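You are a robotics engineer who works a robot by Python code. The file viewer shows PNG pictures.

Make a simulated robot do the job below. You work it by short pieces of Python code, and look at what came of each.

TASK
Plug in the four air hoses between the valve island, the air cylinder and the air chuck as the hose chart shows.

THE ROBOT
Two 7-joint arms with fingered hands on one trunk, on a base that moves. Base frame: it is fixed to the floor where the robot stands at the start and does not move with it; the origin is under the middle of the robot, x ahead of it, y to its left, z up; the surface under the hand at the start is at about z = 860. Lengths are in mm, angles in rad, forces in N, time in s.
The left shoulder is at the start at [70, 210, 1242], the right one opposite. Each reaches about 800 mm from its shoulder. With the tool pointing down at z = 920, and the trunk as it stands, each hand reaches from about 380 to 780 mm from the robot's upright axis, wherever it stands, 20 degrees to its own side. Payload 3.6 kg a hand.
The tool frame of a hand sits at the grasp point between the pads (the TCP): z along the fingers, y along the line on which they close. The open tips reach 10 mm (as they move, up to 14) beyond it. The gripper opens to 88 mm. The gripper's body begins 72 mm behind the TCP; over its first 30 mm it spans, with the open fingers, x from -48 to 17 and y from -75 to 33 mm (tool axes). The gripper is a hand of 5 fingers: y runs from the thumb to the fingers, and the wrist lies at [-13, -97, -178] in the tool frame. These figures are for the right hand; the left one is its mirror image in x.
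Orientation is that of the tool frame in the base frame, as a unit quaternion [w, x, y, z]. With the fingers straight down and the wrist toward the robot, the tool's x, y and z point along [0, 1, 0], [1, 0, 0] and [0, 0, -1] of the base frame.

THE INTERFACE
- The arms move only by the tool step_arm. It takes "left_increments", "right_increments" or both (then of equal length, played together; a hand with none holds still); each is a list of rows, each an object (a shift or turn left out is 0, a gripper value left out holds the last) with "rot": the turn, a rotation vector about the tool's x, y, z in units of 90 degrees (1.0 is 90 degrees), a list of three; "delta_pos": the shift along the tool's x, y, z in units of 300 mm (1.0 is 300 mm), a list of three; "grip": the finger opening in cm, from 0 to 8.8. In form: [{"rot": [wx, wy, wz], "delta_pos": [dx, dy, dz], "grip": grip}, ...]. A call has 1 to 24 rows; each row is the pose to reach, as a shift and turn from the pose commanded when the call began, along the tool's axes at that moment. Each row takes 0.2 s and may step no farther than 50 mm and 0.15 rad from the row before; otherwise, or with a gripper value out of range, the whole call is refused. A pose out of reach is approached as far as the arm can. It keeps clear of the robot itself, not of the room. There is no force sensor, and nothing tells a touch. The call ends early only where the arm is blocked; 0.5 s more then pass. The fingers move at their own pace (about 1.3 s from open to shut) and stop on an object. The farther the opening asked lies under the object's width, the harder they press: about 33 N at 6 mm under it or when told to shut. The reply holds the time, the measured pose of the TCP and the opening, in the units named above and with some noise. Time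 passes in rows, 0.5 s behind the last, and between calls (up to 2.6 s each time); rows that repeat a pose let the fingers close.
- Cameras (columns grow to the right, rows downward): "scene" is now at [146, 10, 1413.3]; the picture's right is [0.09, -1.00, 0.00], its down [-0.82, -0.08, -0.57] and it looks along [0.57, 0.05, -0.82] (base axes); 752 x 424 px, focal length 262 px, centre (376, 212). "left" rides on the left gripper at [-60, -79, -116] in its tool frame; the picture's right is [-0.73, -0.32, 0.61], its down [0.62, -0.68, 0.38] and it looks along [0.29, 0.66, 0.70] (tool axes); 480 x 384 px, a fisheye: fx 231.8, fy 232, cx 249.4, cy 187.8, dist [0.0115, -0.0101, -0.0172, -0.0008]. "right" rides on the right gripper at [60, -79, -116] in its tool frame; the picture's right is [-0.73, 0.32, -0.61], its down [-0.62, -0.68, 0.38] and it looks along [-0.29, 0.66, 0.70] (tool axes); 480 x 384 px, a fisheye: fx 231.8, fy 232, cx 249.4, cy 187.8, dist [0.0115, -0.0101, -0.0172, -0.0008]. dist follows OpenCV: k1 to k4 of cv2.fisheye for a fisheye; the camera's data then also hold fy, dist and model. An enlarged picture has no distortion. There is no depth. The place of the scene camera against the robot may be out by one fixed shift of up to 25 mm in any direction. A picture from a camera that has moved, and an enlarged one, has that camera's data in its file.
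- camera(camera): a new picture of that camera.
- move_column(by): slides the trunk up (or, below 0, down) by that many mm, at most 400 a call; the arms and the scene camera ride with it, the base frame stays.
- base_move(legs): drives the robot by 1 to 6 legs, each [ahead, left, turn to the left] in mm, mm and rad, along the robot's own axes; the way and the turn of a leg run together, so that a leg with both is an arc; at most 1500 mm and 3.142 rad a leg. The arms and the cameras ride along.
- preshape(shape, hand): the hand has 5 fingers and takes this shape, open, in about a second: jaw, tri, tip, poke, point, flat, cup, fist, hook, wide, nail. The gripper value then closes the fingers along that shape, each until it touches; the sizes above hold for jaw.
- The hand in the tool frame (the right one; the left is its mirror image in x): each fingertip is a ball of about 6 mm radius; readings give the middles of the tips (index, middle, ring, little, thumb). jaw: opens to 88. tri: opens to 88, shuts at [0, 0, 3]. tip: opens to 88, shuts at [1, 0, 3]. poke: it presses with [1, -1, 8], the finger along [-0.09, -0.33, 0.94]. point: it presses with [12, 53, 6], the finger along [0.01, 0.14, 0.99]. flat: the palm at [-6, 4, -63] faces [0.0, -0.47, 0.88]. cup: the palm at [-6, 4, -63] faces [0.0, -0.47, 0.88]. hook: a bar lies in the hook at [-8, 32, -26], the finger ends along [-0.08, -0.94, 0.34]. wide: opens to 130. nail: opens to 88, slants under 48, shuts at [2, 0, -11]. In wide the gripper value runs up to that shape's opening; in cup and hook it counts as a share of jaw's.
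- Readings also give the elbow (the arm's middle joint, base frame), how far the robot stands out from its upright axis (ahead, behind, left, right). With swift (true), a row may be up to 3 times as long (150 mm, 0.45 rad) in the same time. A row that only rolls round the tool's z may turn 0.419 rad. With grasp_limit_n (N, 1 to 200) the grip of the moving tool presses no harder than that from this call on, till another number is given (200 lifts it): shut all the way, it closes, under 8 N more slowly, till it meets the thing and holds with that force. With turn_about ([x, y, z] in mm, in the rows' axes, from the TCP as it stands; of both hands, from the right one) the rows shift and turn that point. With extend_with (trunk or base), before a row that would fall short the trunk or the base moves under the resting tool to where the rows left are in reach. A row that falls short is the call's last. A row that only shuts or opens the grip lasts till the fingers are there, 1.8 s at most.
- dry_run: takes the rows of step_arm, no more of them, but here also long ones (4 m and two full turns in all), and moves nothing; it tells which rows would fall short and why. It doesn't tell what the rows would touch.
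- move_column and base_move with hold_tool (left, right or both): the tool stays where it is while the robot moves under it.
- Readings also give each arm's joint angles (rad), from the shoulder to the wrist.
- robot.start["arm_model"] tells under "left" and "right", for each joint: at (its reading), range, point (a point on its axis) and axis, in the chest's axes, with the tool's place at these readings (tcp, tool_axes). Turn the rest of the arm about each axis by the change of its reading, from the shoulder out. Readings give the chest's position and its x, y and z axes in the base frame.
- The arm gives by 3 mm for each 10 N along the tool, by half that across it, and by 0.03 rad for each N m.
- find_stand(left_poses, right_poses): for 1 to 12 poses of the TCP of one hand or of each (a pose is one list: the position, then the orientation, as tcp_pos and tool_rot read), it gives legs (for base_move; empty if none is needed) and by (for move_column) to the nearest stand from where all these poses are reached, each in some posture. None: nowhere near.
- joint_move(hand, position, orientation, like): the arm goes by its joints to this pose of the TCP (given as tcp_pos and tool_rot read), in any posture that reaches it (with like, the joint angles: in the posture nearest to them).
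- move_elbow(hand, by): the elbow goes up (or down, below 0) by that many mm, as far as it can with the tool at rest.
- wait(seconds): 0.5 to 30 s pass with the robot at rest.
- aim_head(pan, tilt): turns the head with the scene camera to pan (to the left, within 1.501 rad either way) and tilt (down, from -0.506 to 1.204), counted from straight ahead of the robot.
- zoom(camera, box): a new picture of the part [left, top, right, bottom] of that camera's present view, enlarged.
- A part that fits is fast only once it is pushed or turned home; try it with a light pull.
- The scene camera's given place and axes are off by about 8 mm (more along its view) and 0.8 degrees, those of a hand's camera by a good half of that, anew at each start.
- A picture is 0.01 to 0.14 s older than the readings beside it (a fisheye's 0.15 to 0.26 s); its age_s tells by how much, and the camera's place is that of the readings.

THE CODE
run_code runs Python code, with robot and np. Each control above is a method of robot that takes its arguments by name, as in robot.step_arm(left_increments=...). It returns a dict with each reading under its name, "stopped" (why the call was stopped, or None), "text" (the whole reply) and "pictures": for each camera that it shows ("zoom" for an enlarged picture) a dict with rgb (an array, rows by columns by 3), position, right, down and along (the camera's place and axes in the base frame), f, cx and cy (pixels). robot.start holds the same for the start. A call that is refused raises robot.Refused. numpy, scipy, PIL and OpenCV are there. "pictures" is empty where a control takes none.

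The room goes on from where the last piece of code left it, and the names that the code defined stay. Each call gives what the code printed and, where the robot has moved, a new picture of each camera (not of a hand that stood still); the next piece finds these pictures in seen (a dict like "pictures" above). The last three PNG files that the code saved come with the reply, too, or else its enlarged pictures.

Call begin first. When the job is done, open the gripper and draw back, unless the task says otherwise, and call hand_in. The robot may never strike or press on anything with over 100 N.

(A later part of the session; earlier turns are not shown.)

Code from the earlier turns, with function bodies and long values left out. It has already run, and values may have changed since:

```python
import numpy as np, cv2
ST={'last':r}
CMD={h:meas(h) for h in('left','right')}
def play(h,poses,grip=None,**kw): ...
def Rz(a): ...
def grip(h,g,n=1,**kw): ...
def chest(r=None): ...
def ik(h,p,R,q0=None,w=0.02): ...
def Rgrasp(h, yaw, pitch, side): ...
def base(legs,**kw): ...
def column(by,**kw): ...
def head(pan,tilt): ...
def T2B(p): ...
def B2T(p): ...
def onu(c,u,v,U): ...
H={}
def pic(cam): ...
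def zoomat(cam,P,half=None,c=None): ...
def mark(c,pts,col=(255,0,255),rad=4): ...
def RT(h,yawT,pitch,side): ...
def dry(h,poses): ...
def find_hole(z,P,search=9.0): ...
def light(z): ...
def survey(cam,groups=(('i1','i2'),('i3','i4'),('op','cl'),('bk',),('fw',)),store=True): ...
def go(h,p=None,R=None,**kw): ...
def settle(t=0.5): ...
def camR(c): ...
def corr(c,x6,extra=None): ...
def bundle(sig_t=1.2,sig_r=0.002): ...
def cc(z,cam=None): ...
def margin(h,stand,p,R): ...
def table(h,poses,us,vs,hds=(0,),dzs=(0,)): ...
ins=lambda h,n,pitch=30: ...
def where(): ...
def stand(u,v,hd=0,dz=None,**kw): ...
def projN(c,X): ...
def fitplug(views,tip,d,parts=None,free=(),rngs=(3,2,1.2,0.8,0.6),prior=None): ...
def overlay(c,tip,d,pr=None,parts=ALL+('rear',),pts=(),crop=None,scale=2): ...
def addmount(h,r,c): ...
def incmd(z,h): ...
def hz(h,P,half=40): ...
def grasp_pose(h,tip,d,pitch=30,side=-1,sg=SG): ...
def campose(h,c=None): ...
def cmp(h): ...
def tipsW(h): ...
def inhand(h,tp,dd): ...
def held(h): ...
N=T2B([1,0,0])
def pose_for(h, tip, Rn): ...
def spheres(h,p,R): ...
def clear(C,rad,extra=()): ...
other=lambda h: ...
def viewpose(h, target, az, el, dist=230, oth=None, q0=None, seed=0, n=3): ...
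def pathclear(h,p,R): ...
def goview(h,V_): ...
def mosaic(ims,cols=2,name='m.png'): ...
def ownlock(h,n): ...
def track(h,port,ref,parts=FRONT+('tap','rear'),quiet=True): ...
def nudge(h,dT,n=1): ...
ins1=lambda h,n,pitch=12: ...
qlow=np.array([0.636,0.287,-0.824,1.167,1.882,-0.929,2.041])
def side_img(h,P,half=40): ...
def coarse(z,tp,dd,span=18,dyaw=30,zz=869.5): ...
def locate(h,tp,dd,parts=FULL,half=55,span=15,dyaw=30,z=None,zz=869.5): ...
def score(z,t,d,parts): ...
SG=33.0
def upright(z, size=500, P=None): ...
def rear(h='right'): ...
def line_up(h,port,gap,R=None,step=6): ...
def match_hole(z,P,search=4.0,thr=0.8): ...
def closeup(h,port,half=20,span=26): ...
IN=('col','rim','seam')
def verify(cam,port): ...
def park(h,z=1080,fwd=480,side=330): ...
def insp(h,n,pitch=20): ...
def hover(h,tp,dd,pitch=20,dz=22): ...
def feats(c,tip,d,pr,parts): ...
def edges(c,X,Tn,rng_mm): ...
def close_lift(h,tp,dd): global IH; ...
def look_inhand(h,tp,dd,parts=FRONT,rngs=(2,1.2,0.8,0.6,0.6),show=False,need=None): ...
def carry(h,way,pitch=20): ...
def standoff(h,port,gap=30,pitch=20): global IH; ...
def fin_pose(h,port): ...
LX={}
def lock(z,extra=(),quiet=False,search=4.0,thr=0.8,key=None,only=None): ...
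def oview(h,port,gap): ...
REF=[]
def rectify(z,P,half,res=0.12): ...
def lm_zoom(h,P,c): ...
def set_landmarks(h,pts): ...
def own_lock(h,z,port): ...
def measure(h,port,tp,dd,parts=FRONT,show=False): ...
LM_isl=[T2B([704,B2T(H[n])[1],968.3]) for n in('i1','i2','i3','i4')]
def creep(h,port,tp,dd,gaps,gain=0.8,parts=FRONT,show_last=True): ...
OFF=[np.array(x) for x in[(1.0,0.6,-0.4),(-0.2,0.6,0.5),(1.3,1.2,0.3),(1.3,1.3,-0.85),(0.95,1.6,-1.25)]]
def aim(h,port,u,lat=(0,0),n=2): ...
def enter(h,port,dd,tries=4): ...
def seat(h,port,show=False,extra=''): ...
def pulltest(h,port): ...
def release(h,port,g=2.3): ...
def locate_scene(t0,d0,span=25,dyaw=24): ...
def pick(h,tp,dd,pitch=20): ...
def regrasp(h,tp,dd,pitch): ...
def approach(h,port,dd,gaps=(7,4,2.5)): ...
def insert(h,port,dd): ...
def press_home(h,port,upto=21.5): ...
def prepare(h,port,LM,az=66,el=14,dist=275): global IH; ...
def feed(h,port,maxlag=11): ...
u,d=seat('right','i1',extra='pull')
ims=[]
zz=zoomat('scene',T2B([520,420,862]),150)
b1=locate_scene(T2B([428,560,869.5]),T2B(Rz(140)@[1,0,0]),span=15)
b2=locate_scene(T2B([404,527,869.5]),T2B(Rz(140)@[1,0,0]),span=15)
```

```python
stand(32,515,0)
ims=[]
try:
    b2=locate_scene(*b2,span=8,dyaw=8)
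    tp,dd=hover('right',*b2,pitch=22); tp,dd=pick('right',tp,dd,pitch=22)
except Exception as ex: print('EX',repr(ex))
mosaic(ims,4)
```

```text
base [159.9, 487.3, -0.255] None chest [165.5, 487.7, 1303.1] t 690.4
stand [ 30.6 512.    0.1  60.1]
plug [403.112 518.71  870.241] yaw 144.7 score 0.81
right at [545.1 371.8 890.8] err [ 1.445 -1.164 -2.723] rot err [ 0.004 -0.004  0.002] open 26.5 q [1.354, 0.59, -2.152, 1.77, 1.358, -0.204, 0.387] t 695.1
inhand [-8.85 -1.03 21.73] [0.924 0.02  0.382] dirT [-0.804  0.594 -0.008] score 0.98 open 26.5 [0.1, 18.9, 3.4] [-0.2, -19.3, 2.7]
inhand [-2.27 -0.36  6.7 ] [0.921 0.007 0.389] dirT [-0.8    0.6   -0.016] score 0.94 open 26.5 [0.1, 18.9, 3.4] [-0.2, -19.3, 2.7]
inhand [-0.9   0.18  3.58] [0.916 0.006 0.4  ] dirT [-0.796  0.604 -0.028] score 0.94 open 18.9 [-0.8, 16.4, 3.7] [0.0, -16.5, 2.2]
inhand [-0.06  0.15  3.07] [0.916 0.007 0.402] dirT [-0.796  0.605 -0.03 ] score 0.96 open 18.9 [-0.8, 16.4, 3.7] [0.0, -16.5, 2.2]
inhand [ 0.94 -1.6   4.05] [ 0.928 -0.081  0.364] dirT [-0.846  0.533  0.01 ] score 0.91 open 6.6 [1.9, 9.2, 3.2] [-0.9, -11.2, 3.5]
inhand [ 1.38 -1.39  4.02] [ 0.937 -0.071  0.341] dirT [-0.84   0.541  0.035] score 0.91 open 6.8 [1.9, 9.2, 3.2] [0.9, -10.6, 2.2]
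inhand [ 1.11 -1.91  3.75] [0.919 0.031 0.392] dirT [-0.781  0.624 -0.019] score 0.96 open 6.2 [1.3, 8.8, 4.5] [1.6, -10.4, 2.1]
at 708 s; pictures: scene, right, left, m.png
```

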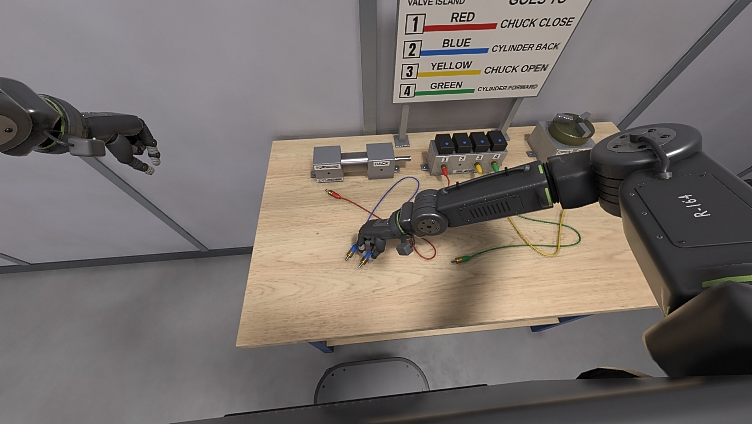

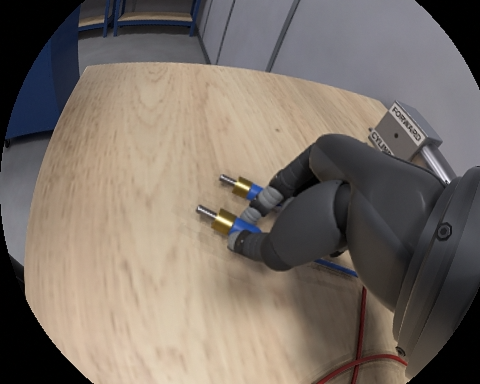

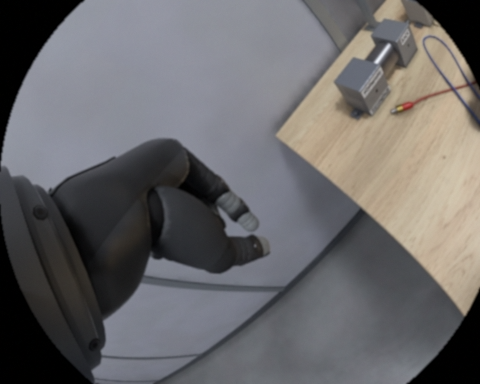

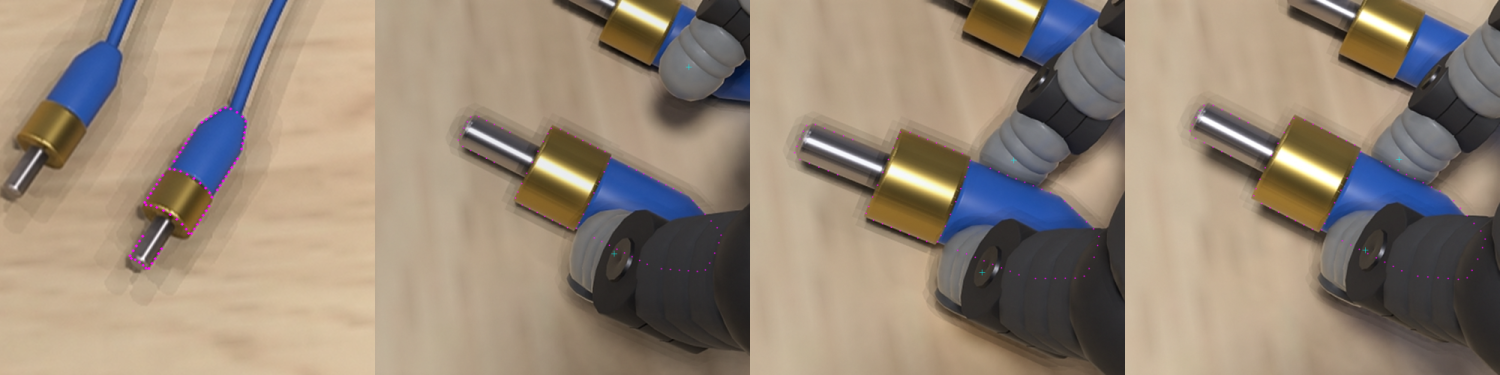

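```python
def pick(h,tp,dd,pitch=20,zt=2.3):
    G,Rg=grasp_pose(h,tp,dd,pitch,1,SG)
    go(h,G+[0,0,5],Rg,step=6,verbose=False); settle()
    tp,dd=look_inhand(h,tp,dd)
    G,Rg=grasp_pose(h,tp,dd,pitch,1,SG)
    go(h,G+[0,0,0.0],Rg,step=2.5,grip=2.0,verbose=False); settle(); down=0
    for k in range(4):
        tp,dd=look_inhand(h,tp,dd); a,b=inhand(h,tp-SG*dd,dd); R=CMD[h][1]
        e=R@(a-np.array([0,0,zt]))
        if np.linalg.norm(e[:2])<2.0 and (e[2]>-0.45 or down>1.2): break
        e[2]=np.clip(e[2],-1.0,0); assert np.linalg.norm(e)<6 and k<3; down-=e[2]*0.8
        play(h,[(CMD[h][0]+e*0.8,R)]); settle()
    return close_lift(h,tp,dd)
ims=[]
try:
    go('right',CMD['right'][0]-[0,0,9.5],step=3,verbose=False); settle()
    tp,dd=regrasp('right',*held('right'),22)
except Exception as ex: print('EX',repr(ex))
mosaic(ims,3)
```

```text
inhand [-4.77 -1.24 18.77] [ 0.929 -0.063  0.364] dirT [-0.836  0.548  0.011] score 0.94 open 26.6 [-0.2, 19.3, 3.2] [-0.3, -20.2, 2.8]
inhand [-1.31  0.33  5.71] [0.918 0.019 0.395] dirT [-0.825  0.564 -0.022] score 0.94 open 26.6 [-0.2, 19.3, 3.2] [-0.3, -20.2, 2.8]
inhand [-0.79 -0.01  2.36] [ 0.922 -0.004  0.388] dirT [-0.828  0.561 -0.014] score 0.96 open 19.9 [0.0, 16.7, 2.9] [0.6, -16.7, 3.3]
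inhand [-0.21 -0.5   2.93] [ 0.929 -0.083  0.36 ] dirT [-0.869  0.494  0.014] score 0.94 open 8.3 [1.9, 9.6, 3.7] [0.8, -10.3, 2.5]
inhand [ 0.94 -0.79  2.85] [0.942 0.032 0.334] dirT [-0.806  0.59   0.043] score 0.94 open 8.5 [1.7, 10.4, 3.7] [2.5, -11.1, 2.8]
inhand [-0.97 -0.42  3.18] [ 0.931 -0.05   0.363] dirT [-0.853  0.522  0.012] score 0.94 open 7.2 [1.8, 10.6, 3.9] [0.1, -10.4, 1.6]
at 725 s; pictures: scene, m.png
```

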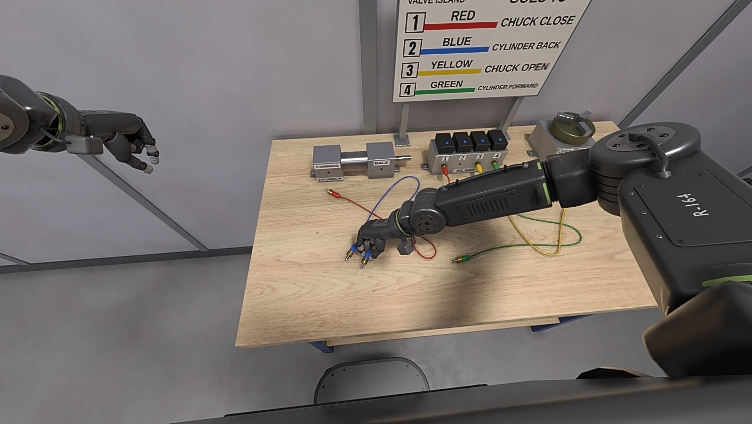

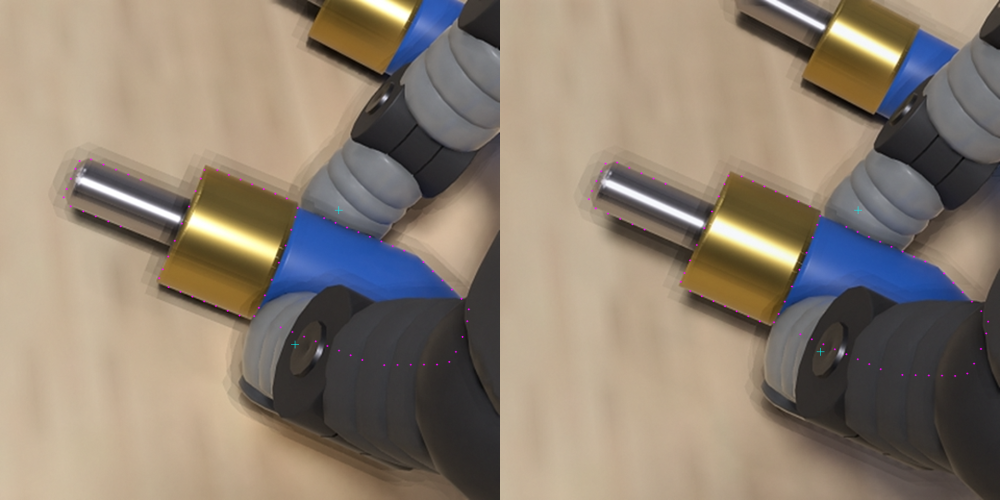

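```python
ims=[]
try:
    carry('right',[(432,497,925,140),(490,470,940,95),(545,380,945,45),(565,270,948,10),(585,210,935,2)],21)
    standoff('right','i2',30)
    tp,dd=prepare('right','i2',LM_isl,az=60,el=24,dist=285)
except Exception as ex: print('EX',repr(ex))
if ims: mosaic(ims,2)
```

```text
inhand [-0.51 -0.67  4.41] [ 0.938 -0.017  0.345] dirT [0.999 0.052 0.014] score 1.00 open 6.5 [0.6, 10.0, 2.4] [0.6, -9.6, 2.6]
right at [649.7  43.6 907.6] err [-1.371  0.403  0.552] rot err [ 0.    -0.003 -0.003] open 6.5 q [1.468, 0.56, -2.232, 1.384, 0.935, -1.279, 2.901] t 738.8
view cost 0.24 tcp [491.98  314.192 958.417] az 60 el 24 dist 301 clear 35 hand 50 q [ 0.646  0.145 -1.223  1.248  1.726 -0.452  1.532] zT [-0.115 -0.966  0.231] yT [ 0.377 -0.257 -0.89 ]
path [34.959 49.959]
left at [555.9 176.7 956.6] err [ 0.139 -1.879 -1.817] rot err [0.001 0.002 0.002] open 3.3 q [0.805, 0.183, -1.473, 1.269, 2.033, -0.288, 1.44] t 747.9
tip-hole [-30.5   -1.2   -1.79] dir [ 0.009 -0.009] | cmd [-30.  -0.   0.] | inhand [-0.1  0.9  3.9] [-0.026  0.354] sc [0.68 0.74] ['hole 0.98'] [('i2', 1.0)] open 6.5
right at [667.5  39.5 907.2] err [ 0.134 -0.953 -1.353] rot err [ 0.002 -0.001 -0.   ] open 6.5 q [1.477, 0.525, -2.227, 1.314, 0.972, -1.267, 2.862] t 751.0
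tip-hole [-12.82  -0.96   1.27] dir [-0.048  0.01 ] | cmd [-14.   0.   0.] | inhand [0.  1.6 5.1] [0.024 0.342] sc [1.   0.74] ['hole 0.94'] [('i2', 1.0)] open 6.4
right at [665.8  38.5 907.5] err [-0.243 -1.556 -0.135] rot err [ 0.004 -0.002 -0.007] open 6.4 q [1.482, 0.541, -2.234, 1.337, 0.953, -1.244, 2.836] t 752.3
tip-hole [-14.84   1.98  -0.85] dir [ 0.052 -0.014] | cmd [-14.   0.   0.] | inhand [-0.4  1.2  4.4] [-0.029  0.355] sc [1.   0.87] ['hole 0.96'] [('i2', 1.0)] open 6.4
tip-hole [-14.87   1.93  -0.83] dir [ 0.053 -0.013] | cmd [-14.   0.   0.] | inhand [-0.5  1.2  4.4] [-0.03   0.355] sc [1.   0.83] ['hole 0.95'] [('i2', 1.0)] open 6.4
landmarks [array([704., 258., 968.]), array([704., 208., 968.]), array([704., 158., 968.]), array([704., 108., 968.])]
at 753 s; pictures: scene, right, left, m.png
```

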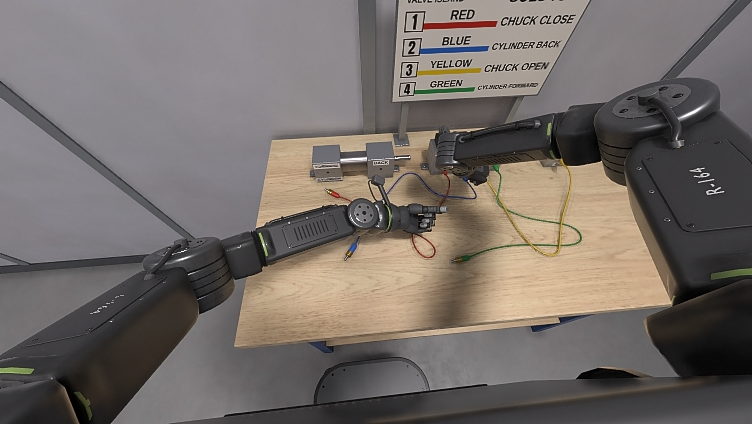

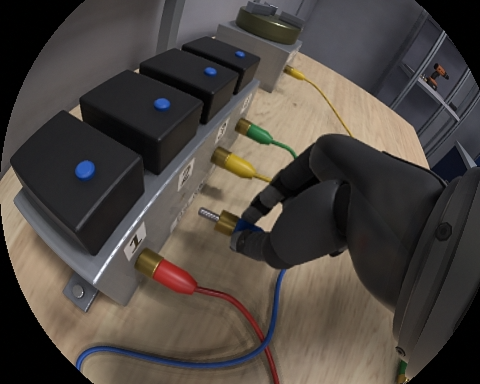

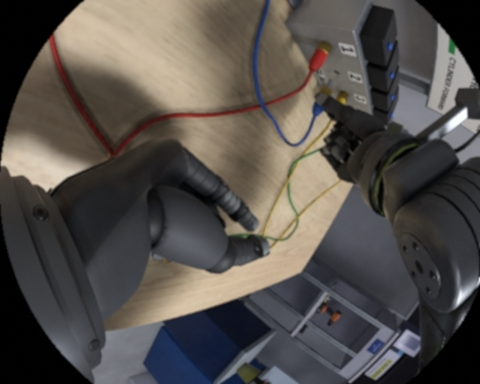

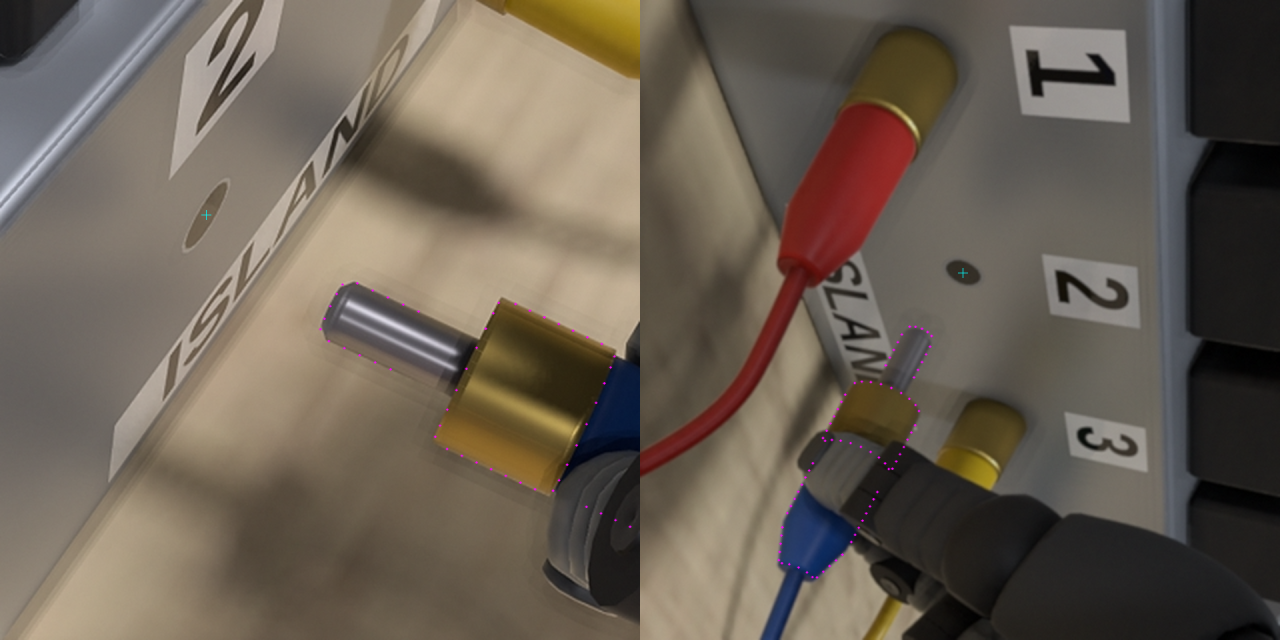

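```python
ims=[]
t_,d_=tp,dd
for k in range(6):
    settle(0.5+0.13*k); t_,d_=look_inhand('right',t_,d_)
```

```text
inhand [-0.85 -0.36  4.71] [ 0.932 -0.032  0.361] dirT [ 0.998  0.055 -0.018] score 1.00 open 6.4 [0.8, 10.4, 2.9] [-0.2, -10.4, 2.6]
inhand [-0.91 -0.26  4.84] [ 0.932 -0.033  0.36 ] dirT [ 0.998  0.056 -0.018] score 1.00 open 6.4 [0.8, 10.4, 2.9] [-0.2, -10.4, 2.6]
inhand [-0.68 -0.17  5.02] [ 0.934 -0.015  0.356] dirT [ 0.999  0.038 -0.013] score 1.00 open 6.4 [0.8, 10.4, 2.9] [0.7, -9.7, 3.6]
inhand [-0.56 -0.33  4.88] [ 0.934 -0.006  0.356] dirT [ 0.999  0.029 -0.013] score 1.00 open 6.4 [0.8, 10.4, 2.9] [0.7, -9.7, 3.6]
inhand [-0.57 -0.3   4.9 ] [ 0.934 -0.007  0.356] dirT [ 0.999  0.03  -0.013] score 1.00 open 6.4 [0.8, 10.4, 2.9] [0.7, -9.7, 3.6]
inhand [-0.58 -0.26  4.98] [ 0.935 -0.008  0.354] dirT [ 0.999  0.031 -0.011] score 1.00 open 6.4 [0.8, 10.4, 2.9] [0.7, -9.7, 3.6]
at 758 s; pictures: scene, 1781_zoom.png, 1784_zoom.png, 1787_zoom.png
```

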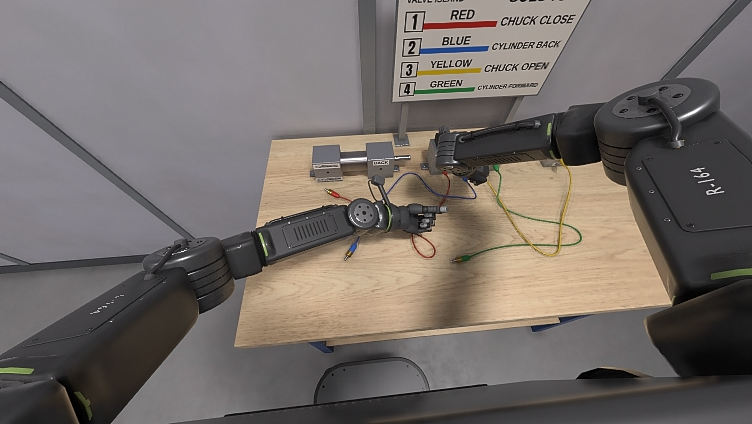

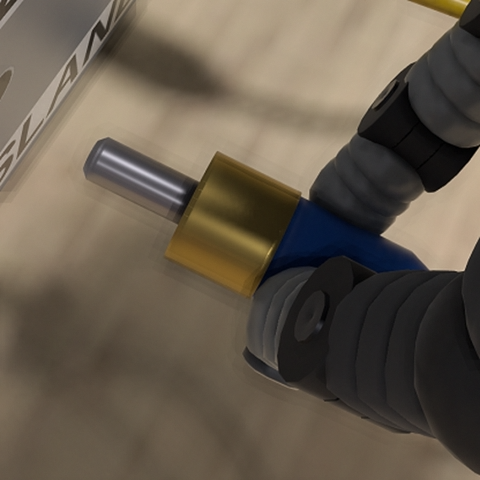

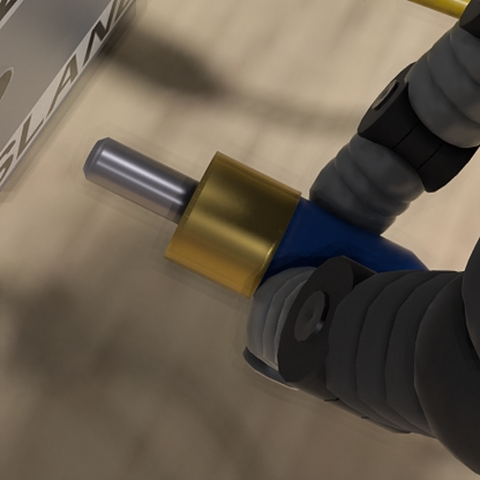

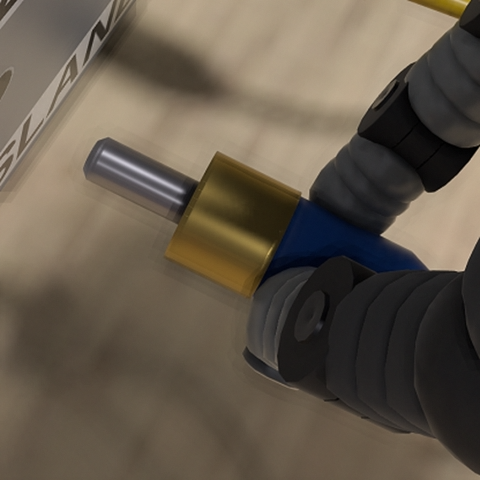

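```python
ims=[]
try:
    IH=inhand('right',t_,d_)
    p,R=pose_for('right',T2B([622,203,902]),CMD['right'][1]); go('right',p,R,step=12,verbose=False)
    go('right',p-[0,0,26],R,step=8,verbose=False); go('right',p-[0,0,31.5],R,step=3); settle()
    t_,d_=look_inhand('right',*held('right'))
    tp,dd=regrasp('right',t_,d_,21)
    settle(4); tp,dd=look_inhand('right',tp,dd,need=4)
except Exception as ex: print('EX',repr(ex))
if ims: mosaic(ims,3)
```

```text
right at [620.1  46.  875. ] err [ 0.067 -0.415 -0.36 ] rot err [ 0.001 -0.004  0.001] open 0.3 q [1.398, 0.614, -2.22, 1.468, 0.826, -1.29, 2.986] t 762.6
inhand [ -2.14 -19.93   4.2 ] [0.89  0.379 0.254] dirT [ 0.919 -0.386  0.077] score 0.38 open 0.3 [2.3, -2.0, 1.5] [-6.3, -0.3, 0.6]
EX AssertionError('poor fit')
at 765 s; pictures: scene, right, m.png
```

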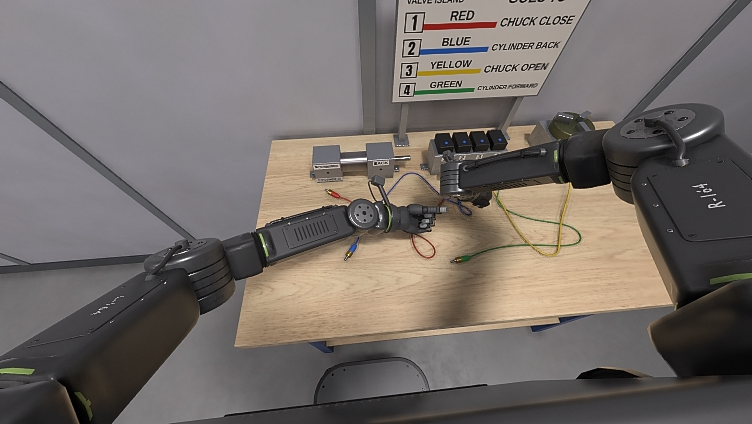

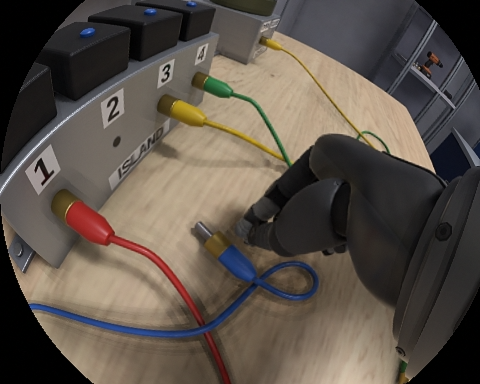

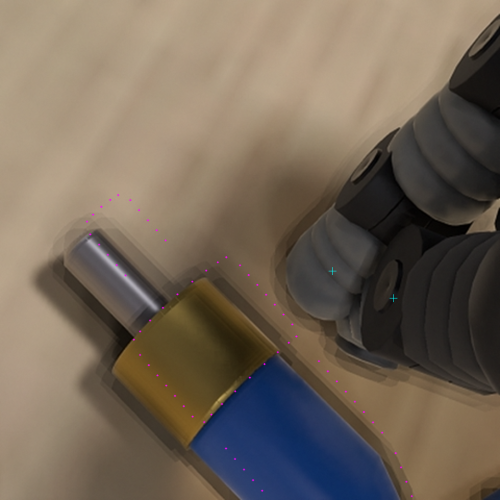

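```python
go('right',CMD['right'][0]+T2B([0,-6,50]),step=10,verbose=False); grip('right',2.5)
park('left')
go('right',T2B([540,180,1050]),RT('right',50,10,1),verbose=False); park('right')
ims=[]
zz=zoomat('scene',T2B([560,300,862]),110)
b2=locate_scene(T2B([622,213,869.5]),T2B(Rz(-25)@[1,0,0]),span=15,dyaw=20)
G,Rg=grasp_pose('right',*b2,20,1,SG)
table('right',[(G+[0,0,60],Rg),(G,Rg)],(30,),(500,580,660,740),hds=(0,-20),dzs=(40,))
G,Rg=grasp_pose('left',*b2,20,1,SG)
table('left',[(G+[0,0,60],Rg),(G,Rg)]+insp('left','i2'),(30,),(0,-80,-160),dzs=(40,))
mosaic([cv2.resize(zz['rgb'],None,fx=1.3,fy=1.3),ims[0]],2)
```

```text
plug [615.124 212.098 868.656] yaw -20.7 score 0.88
hd 0 dz 40 v (500, 580, 660, 740)
  u 30  --   --  |  --  0.00 | 0.07 0.11 | 0.13 0.19
hd -20 dz 40 v (500, 580, 660, 740)
  u 30 0.04 0.03 | 0.08 0.09 | 0.12 0.16 | 0.19  -- 
hd 0 dz 40 v (0, -80, -160)
  u 30 0.07 0.08 0.08 0.11 | 0.11 0.14 0.11 0.14 | 0.22 0.26 0.15 0.19
at 781 s; pictures: scene, right, left, m.png
```

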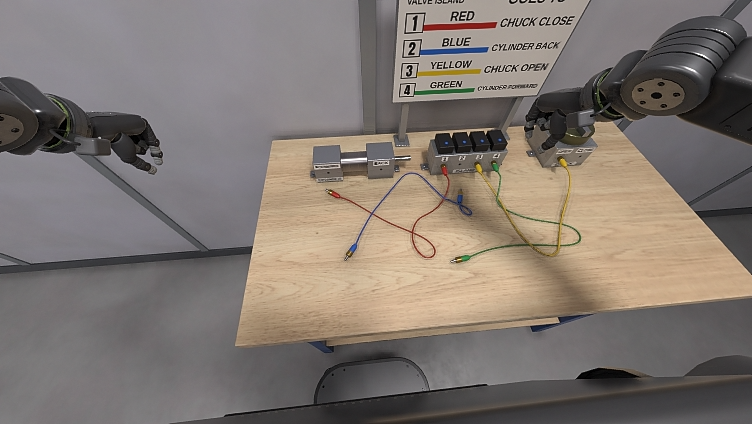

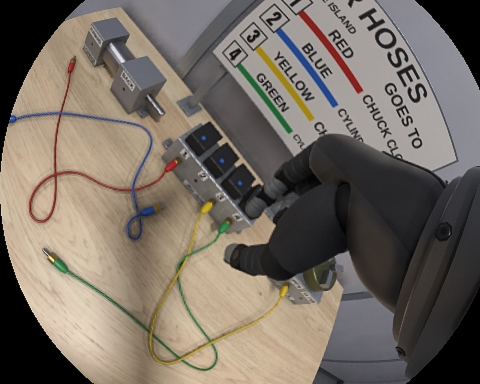

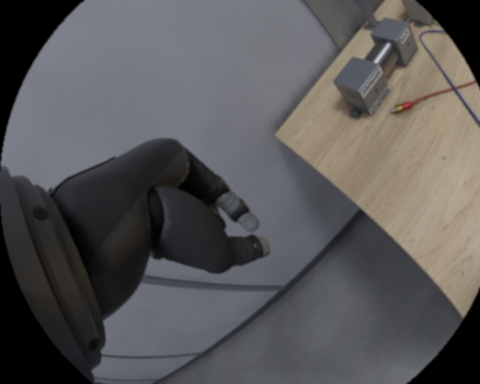

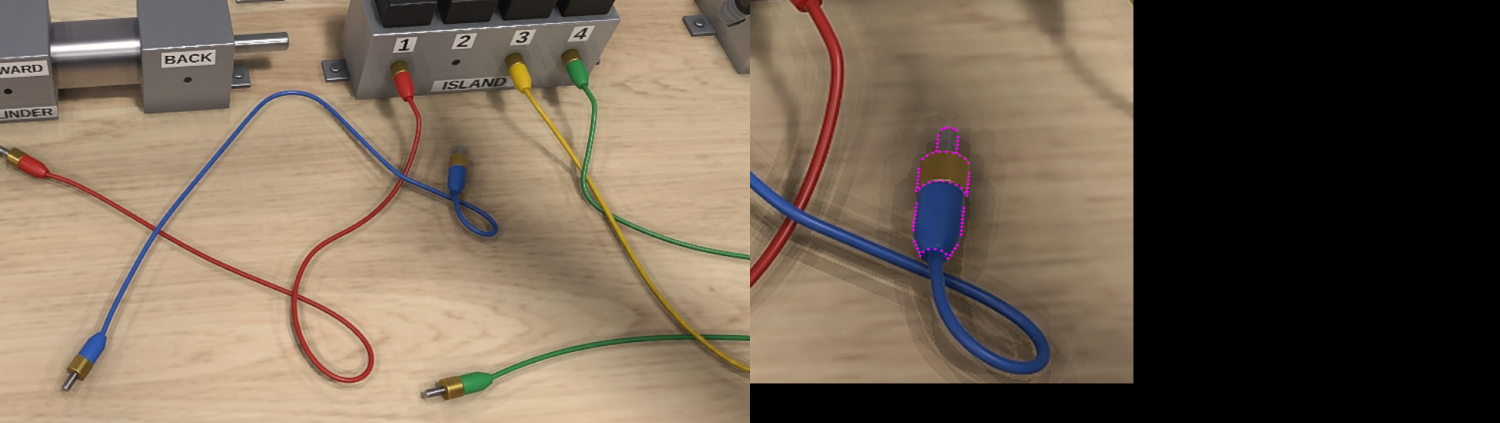

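```python
def pick2(h,tp,dd,pitch=21,press=0.8,yoff=0.7):
    G,Rg=grasp_pose(h,tp,dd,pitch,1,SG)
    go(h,G+[0,0,6],Rg,step=6,grip=2.4,verbose=False); settle()
    tp,dd=look_inhand(h,tp,dd)
    G,Rg=grasp_pose(h,tp,dd,pitch,1,SG); G=G-Rg[:,1]*yoff
    go(h,G+[0,0,-press],Rg,step=3,verbose=False); settle()
    tp,dd=look_inhand(h,tp,dd); a,b=inhand(h,tp-SG*dd,dd); R=CMD[h][1]
    e=R@(a-np.array([0,yoff,2.0]))
    if np.linalg.norm(e[:2])>2.0 or e[2]<-0.9:
        e[2]=np.clip(e[2],-1.0,0); assert np.linalg.norm(e)<6
        play(h,[(CMD[h][0]+e*0.8,R)]); settle(); tp,dd=look_inhand(h,tp,dd)
    return close_lift(h,tp,dd)
def quality(h,tp,dd,n=3):
    zs=[];ys=[]
    for k in range(n):
        settle(1.5); tp,dd=look_inhand(h,tp,dd,need=3); a,b=inhand(h,tp-SG*dd,dd); zs.append(a[2]); ys.append(b[1])
    print('z',np.round(zs,2),'yaw',np.round(ys,3)); return tp,dd
stand(32,-110,0); head(0.5,0.9)
ims=[]
try:
    b2=locate_scene(*b2,span=8,dyaw=8)
    tp,dd=hover('left',*b2,pitch=21); tp,dd=pick2('left',tp,dd); tp,dd=quality('left',tp,dd)
except Exception as ex: print('EX',repr(ex))
mosaic(ims,4)
```

```text
base [4.7, -118.4, -0.265] None chest [5.8, -116.0, 1303.7] t 784.5
stand [  34.7 -113.3   -0.4   60.7]
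plug [617.155 210.078 868.838] yaw -20.3 score 0.90
left at [622.9  65.5 894.3] err [0.335 0.01  0.356] rot err [ 0.005 -0.004 -0.003] open 23.4 q [1.354, 0.869, -2.096, 1.628, 0.52, -1.141, 2.679] t 790.7
inhand [ 9.47  1.   24.83] [-0.928  0.005  0.373] dirT [ 0.939 -0.342 -0.016] score 1.00 open 23.4 [0.3, 18.9, 3.4] [-0.2, -18.8, 2.9]
inhand [3.42 0.54 7.69] [-0.931  0.002  0.366] dirT [ 0.94  -0.34  -0.008] score 1.00 open 23.2 [0.1, 17.5, 2.3] [0.4, -17.2, 3.0]
inhand [0.17 1.33 2.59] [-0.929 -0.003  0.37 ] dirT [ 0.939 -0.343 -0.013] score 1.00 open 26.2 [0.1, 17.5, 2.3] [-0.4, -19.6, 2.0]
inhand [-0.28 -1.19  2.67] [-0.935 -0.025  0.353] dirT [ 0.931 -0.364  0.006] score 1.00 open 13.0 [-0.9, 9.6, 2.3] [-1.2, -11.7, 1.8]
inhand [-0.17 -1.06  3.01] [-0.927 -0.022  0.375] dirT [ 0.933 -0.361 -0.019] score 0.96 open 12.4 [-0.9, 9.6, 2.3] [-1.2, -11.7, 1.8]
inhand [ 0.02 -1.02  3.28] [-0.925 -0.004  0.38 ] dirT [ 0.939 -0.344 -0.024] score 0.94 open 10.2 [-0.8, 8.6, 3.0] [-0.3, -11.5, 2.3]
inhand [ 0.15 -1.1   3.41] [-0.924 -0.019  0.381] dirT [ 0.933 -0.358 -0.025] score 0.94 open 9.7 [-0.8, 8.6, 3.0] [-0.3, -11.5, 2.3]
inhand [-0.25 -0.99  3.3 ] [-0.926  0.005  0.376] dirT [ 0.942 -0.335 -0.019] score 0.96 open 10.6 [-0.8, 8.6, 3.0] [-0.6, -10.5, 2.0]
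inhand [-0.18 -0.84  3.39] [-0.926  0.006  0.377] dirT [ 0.942 -0.335 -0.02 ] score 0.96 open 10.6 [-0.8, 8.6, 3.0] [-0.6, -10.5, 2.0]
z [3.41 3.3  3.39] yaw [-0.019  0.005  0.006]
at 807 s; pictures: scene, right, left, m.png
```

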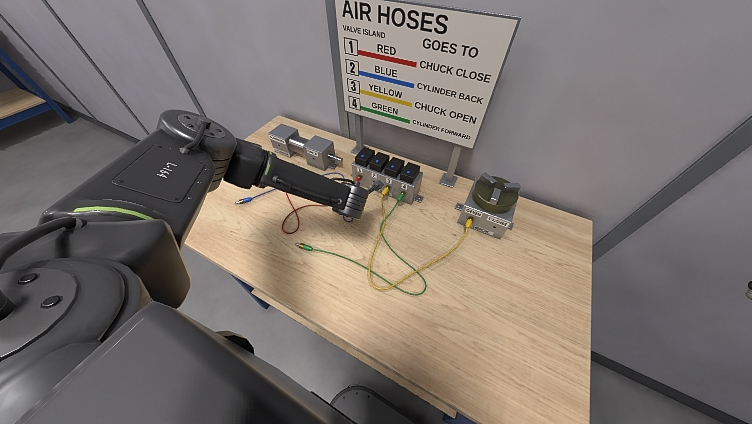

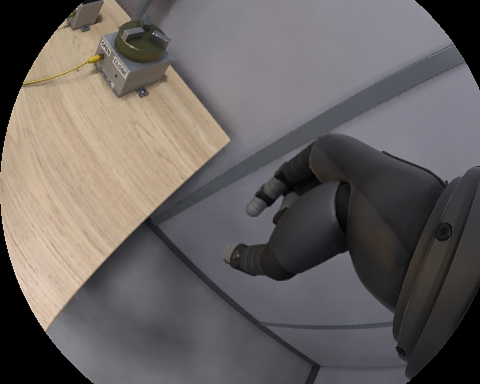

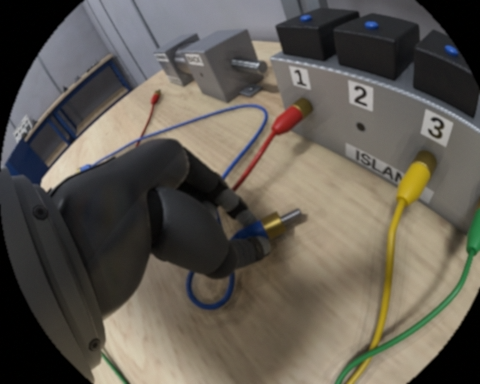

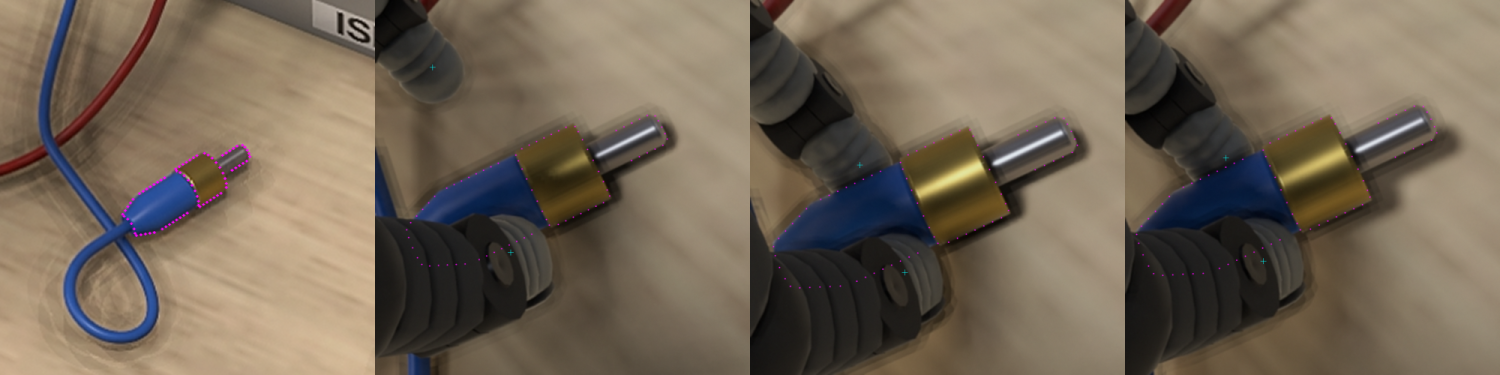

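```python
ims=[]
try:
    IH=inhand('left',tp,dd); grip('right',0.6)
    VA=viewpose('right',H['i2']-15*N,58,26,dist=290,q0=qlow,n=4,oth=pose_for('left',H['i2']-25*N,RT('left',0,21,1))); goview('right',VA)
    go('left',CMD['left'][0]+[0,0,22],step=8,verbose=False)
    standoff('left','i2',45)
    tp,dd=quality('left',*held('left'),n=2)
except Exception as ex: print('EX',repr(ex))
if ims: mosaic(ims,2)
```

```text
view cost 0.24 tcp [488.666 105.953 957.619] az 58 el 26 dist 301 clear 35 hand 50 q [ 0.647  0.061 -1.187  1.191  1.556 -0.49   1.558] zT [-0.161  0.973  0.166] yT [ 0.446  0.222 -0.867]
path [34.955 33.619]
right at [498.4 -23.5 958.5] err [-1.138 -1.546  0.881] rot err [-0.    -0.003  0.006] open 4.3 q [0.85, 0.138, -1.524, 1.25, 1.904, -0.267, 1.515] t 817.0
inhand [-0.77 -0.88  4.71] [-0.906  0.15   0.396] dirT [ 0.98  -0.195 -0.045] score 1.00 open 10.7 [-0.8, 8.6, 3.0] [-2.4, -12.0, 1.5]
left at [636.3  47.8 905.8] err [ 0.578 -1.399 -0.947] rot err [-0.    -0.002 -0.   ] open 10.6 q [1.3, 0.785, -1.963, 1.562, 0.592, -1.316, 2.773] t 821.4
inhand [ 0.1  -1.11  4.25] [-0.909  0.033  0.416] dirT [ 0.993 -0.118 -0.018] score 1.00 open 10.6 [-0.8, 8.6, 3.0] [-1.1, -11.5, 2.2]
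inhand [ 0.09 -1.12  4.35] [-0.911  0.031  0.412] dirT [ 0.993 -0.12  -0.014] score 1.00 open 10.6 [-0.8, 8.6, 3.0] [-1.1, -11.5, 2.2]
z [4.25 4.35] yaw [0.033 0.031]
at 825 s; pictures: scene, right, left, 1873_zoom.png, 1879_zoom.png, 1882_zoom.png
```

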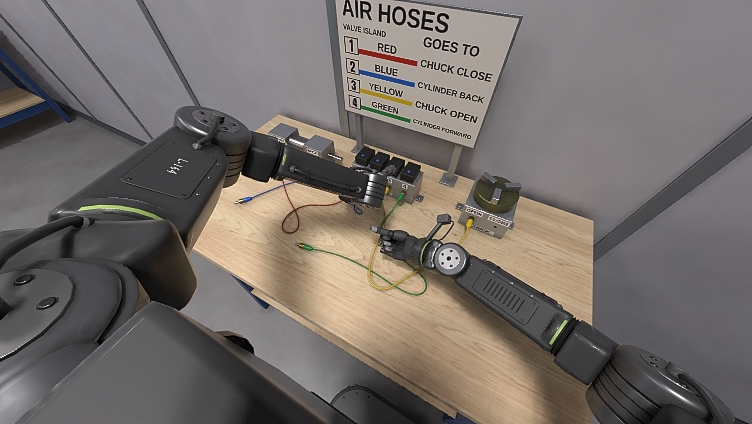

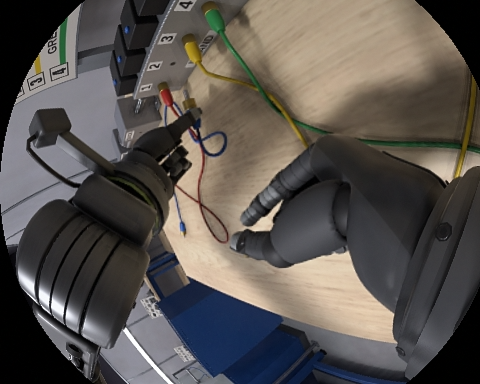

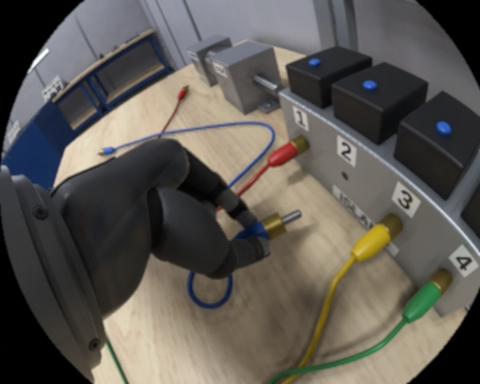

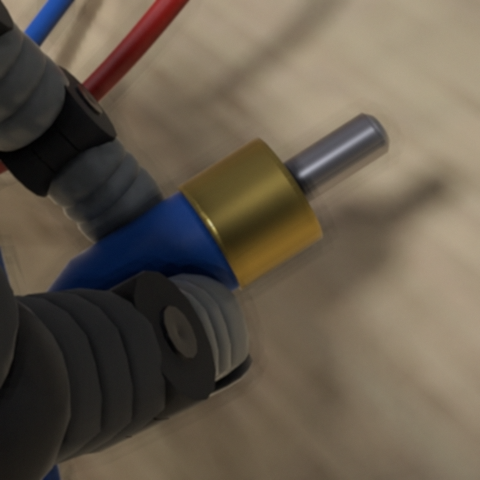

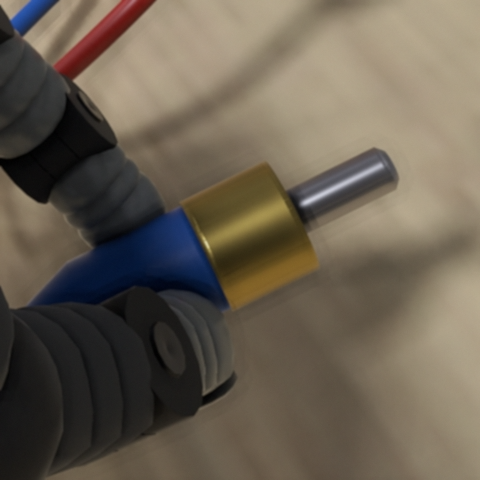

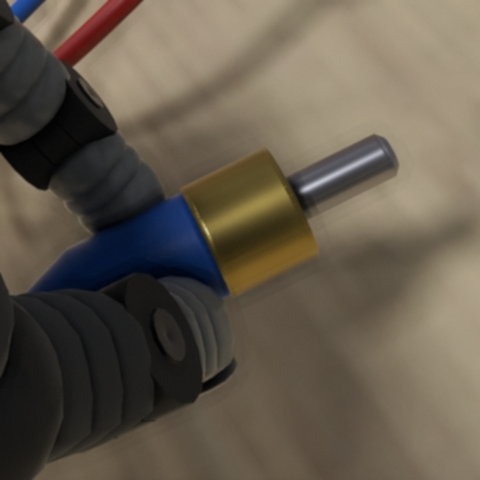

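```python
ims=[]
try:
    IH=inhand('left',tp,dd); LX.clear(); REF.clear(); OFF.clear()
    line_up('left','i2',13,step=12)
    tp,dd=measure('left','i2',*held('left')); assert ST['sc']>0.55
    set_landmarks('left',LM_isl)
    if np.abs(B2T(dd)[1:]).max()>0.04:
        IH=inhand('left',tp,dd); line_up('left','i2',8,step=5); tp,dd=measure('left','i2',*held('left'))
    OFF.append(B2T(tp-held('left')[0]))
    tp,dd=approach('left','i2',dd,gaps=(5,2.5))
    tp,dd=enter('left','i2',dd,tries=2)
    for k in range(3):
        nudge('left',[2.2,0,0],2); u,d=seat('left','i2')
        if u>6 or ST['last']['left_opening']<3: break
    ims+=closeup('left','i2'); t_,d_=look_inhand('left',*held('left'),parts=IN,show=True)
except Exception as ex: print('EX',repr(ex))
if ims: mosaic(ims,3)
```

```text
left at [668.2  40.  906.4] err [ 0.834 -0.77  -0.344] rot err [ 0.001 -0.004 -0.004] open 10.6 q [1.276, 0.674, -1.904, 1.365, 0.661, -1.337, 2.77] t 826.3
tip-hole [-10.84  -1.38   0.34] dir [-0.005  0.01 ] | cmd [-13.  -0.   0.] | inhand [-0.2 -2.7  3.4] [0.026 0.403] sc [0.96 0.83] ['hole 0.96'] [('i2', 0.97)] open 10.6
landmarks [array([704., 258., 968.]), array([704., 208., 968.]), array([704., 158., 968.])]
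tip-hole [-4.57  0.63 -0.34] dir [-0.005  0.01 ] | cmd [-7.2  1.4 -0.3] | inhand [-0.2 -2.6  3.7] [0.025 0.402] sc [0.98 0.75] ['hole 0.95', '1.00', '0.99', '0.99', 'res 0.3'] [] open 10.6
tip-hole [-2.4  -0.63 -0.41] dir [-0.007  0.01 ] | cmd [-4.9  1.1 -0.2] | inhand [-0.2 -2.7  3.5] [0.024 0.403] sc [0.98 0.79] ['hole 0.92', '1.00', '1.00', '1.00', 'res 0.2'] [] open 10.6
tip-hole [ 2.5   0.03 -0.  ] dir [-0.004  0.004] | cmd [-0.2  1.3 -0. ] | inhand [-0.1 -2.5  3.6] [0.024 0.407] sc [0.95 0.79] ['0.99', '0.99', '0.99', 'res 0.6'] [] open 10.6
entered
 depth 2.47 dir [-0.008 -0.015] sc 0.76 [] | cmd 4.40 | shift [-0.2 -0.2  0.1] [-0.012 -0.019] sc 1.00 open 10.6
 depth 3.01 dir [-0.002 -0.042] sc 0.74 [] | cmd 6.60 | shift [-0.8 -0.2  0.2] [-0.047 -0.03 ] sc 1.00 open 10.5
 depth 3.16 dir [-0.025 -0.071] sc 0.71 [] | cmd 8.80 | shift [-2.1  0.5 -0.1] [-0.107 -0.043] sc 1.00 open 10.1
inhand [ 2.01 -0.65  3.82] [-0.897 -0.09   0.432] dirT [ 0.992 -0.12  -0.025] score 1.00 open 10.1 [-1.4, 9.9, 3.0] [1.1, -10.5, 1.8]
at 833 s; pictures: scene, left, m.png
```

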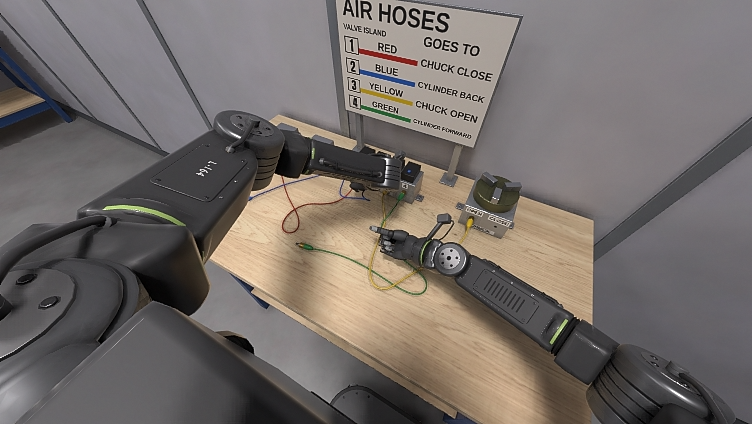

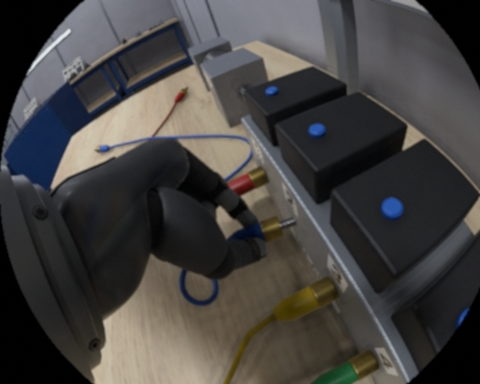

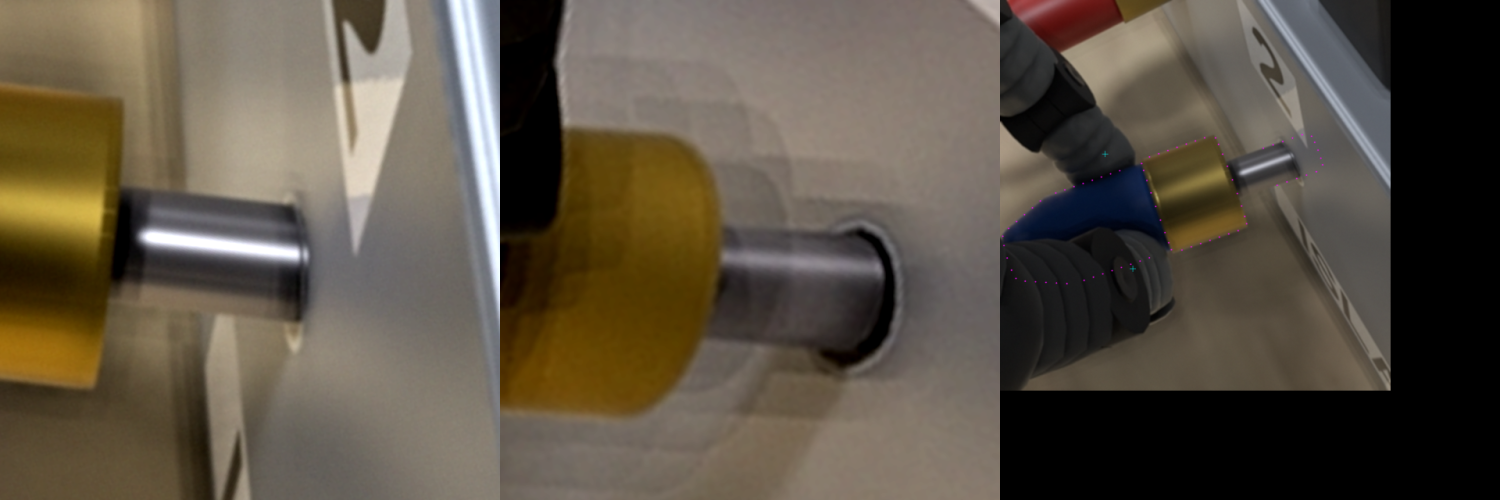

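```python
ims=[]
nudge('left',[-2.8,-1.0,-0.6],2); settle()
tp,dd=measure('left','i2',H['i2']+3*N,T2B([1,-0.05,-0.03]),('pin',)+IN,show=True)
t_,d_=look_inhand('left',*held('left'),parts=IN)
mosaic(ims+closeup('left','i2'),2)
```

```text
tip-hole [ 4.97  0.69 -1.17] dir [-0.073 -0.003] | cmd [ 3.6  0.3 -0.6] | inhand [ 0.8 -1.1  4.6] [-0.044  0.414] sc [0.9  0.65] ['0.99', '0.98', '0.99', 'res 0.2'] [] open 10.0
inhand [ 0.79 -0.41  4.23] [-0.906 -0.038  0.422] dirT [ 0.998 -0.069 -0.012] score 1.00 open 10.0 [-1.4, 9.9, 3.0] [-1.4, -9.4, 1.6]
at 835 s; pictures: scene, m.png
```

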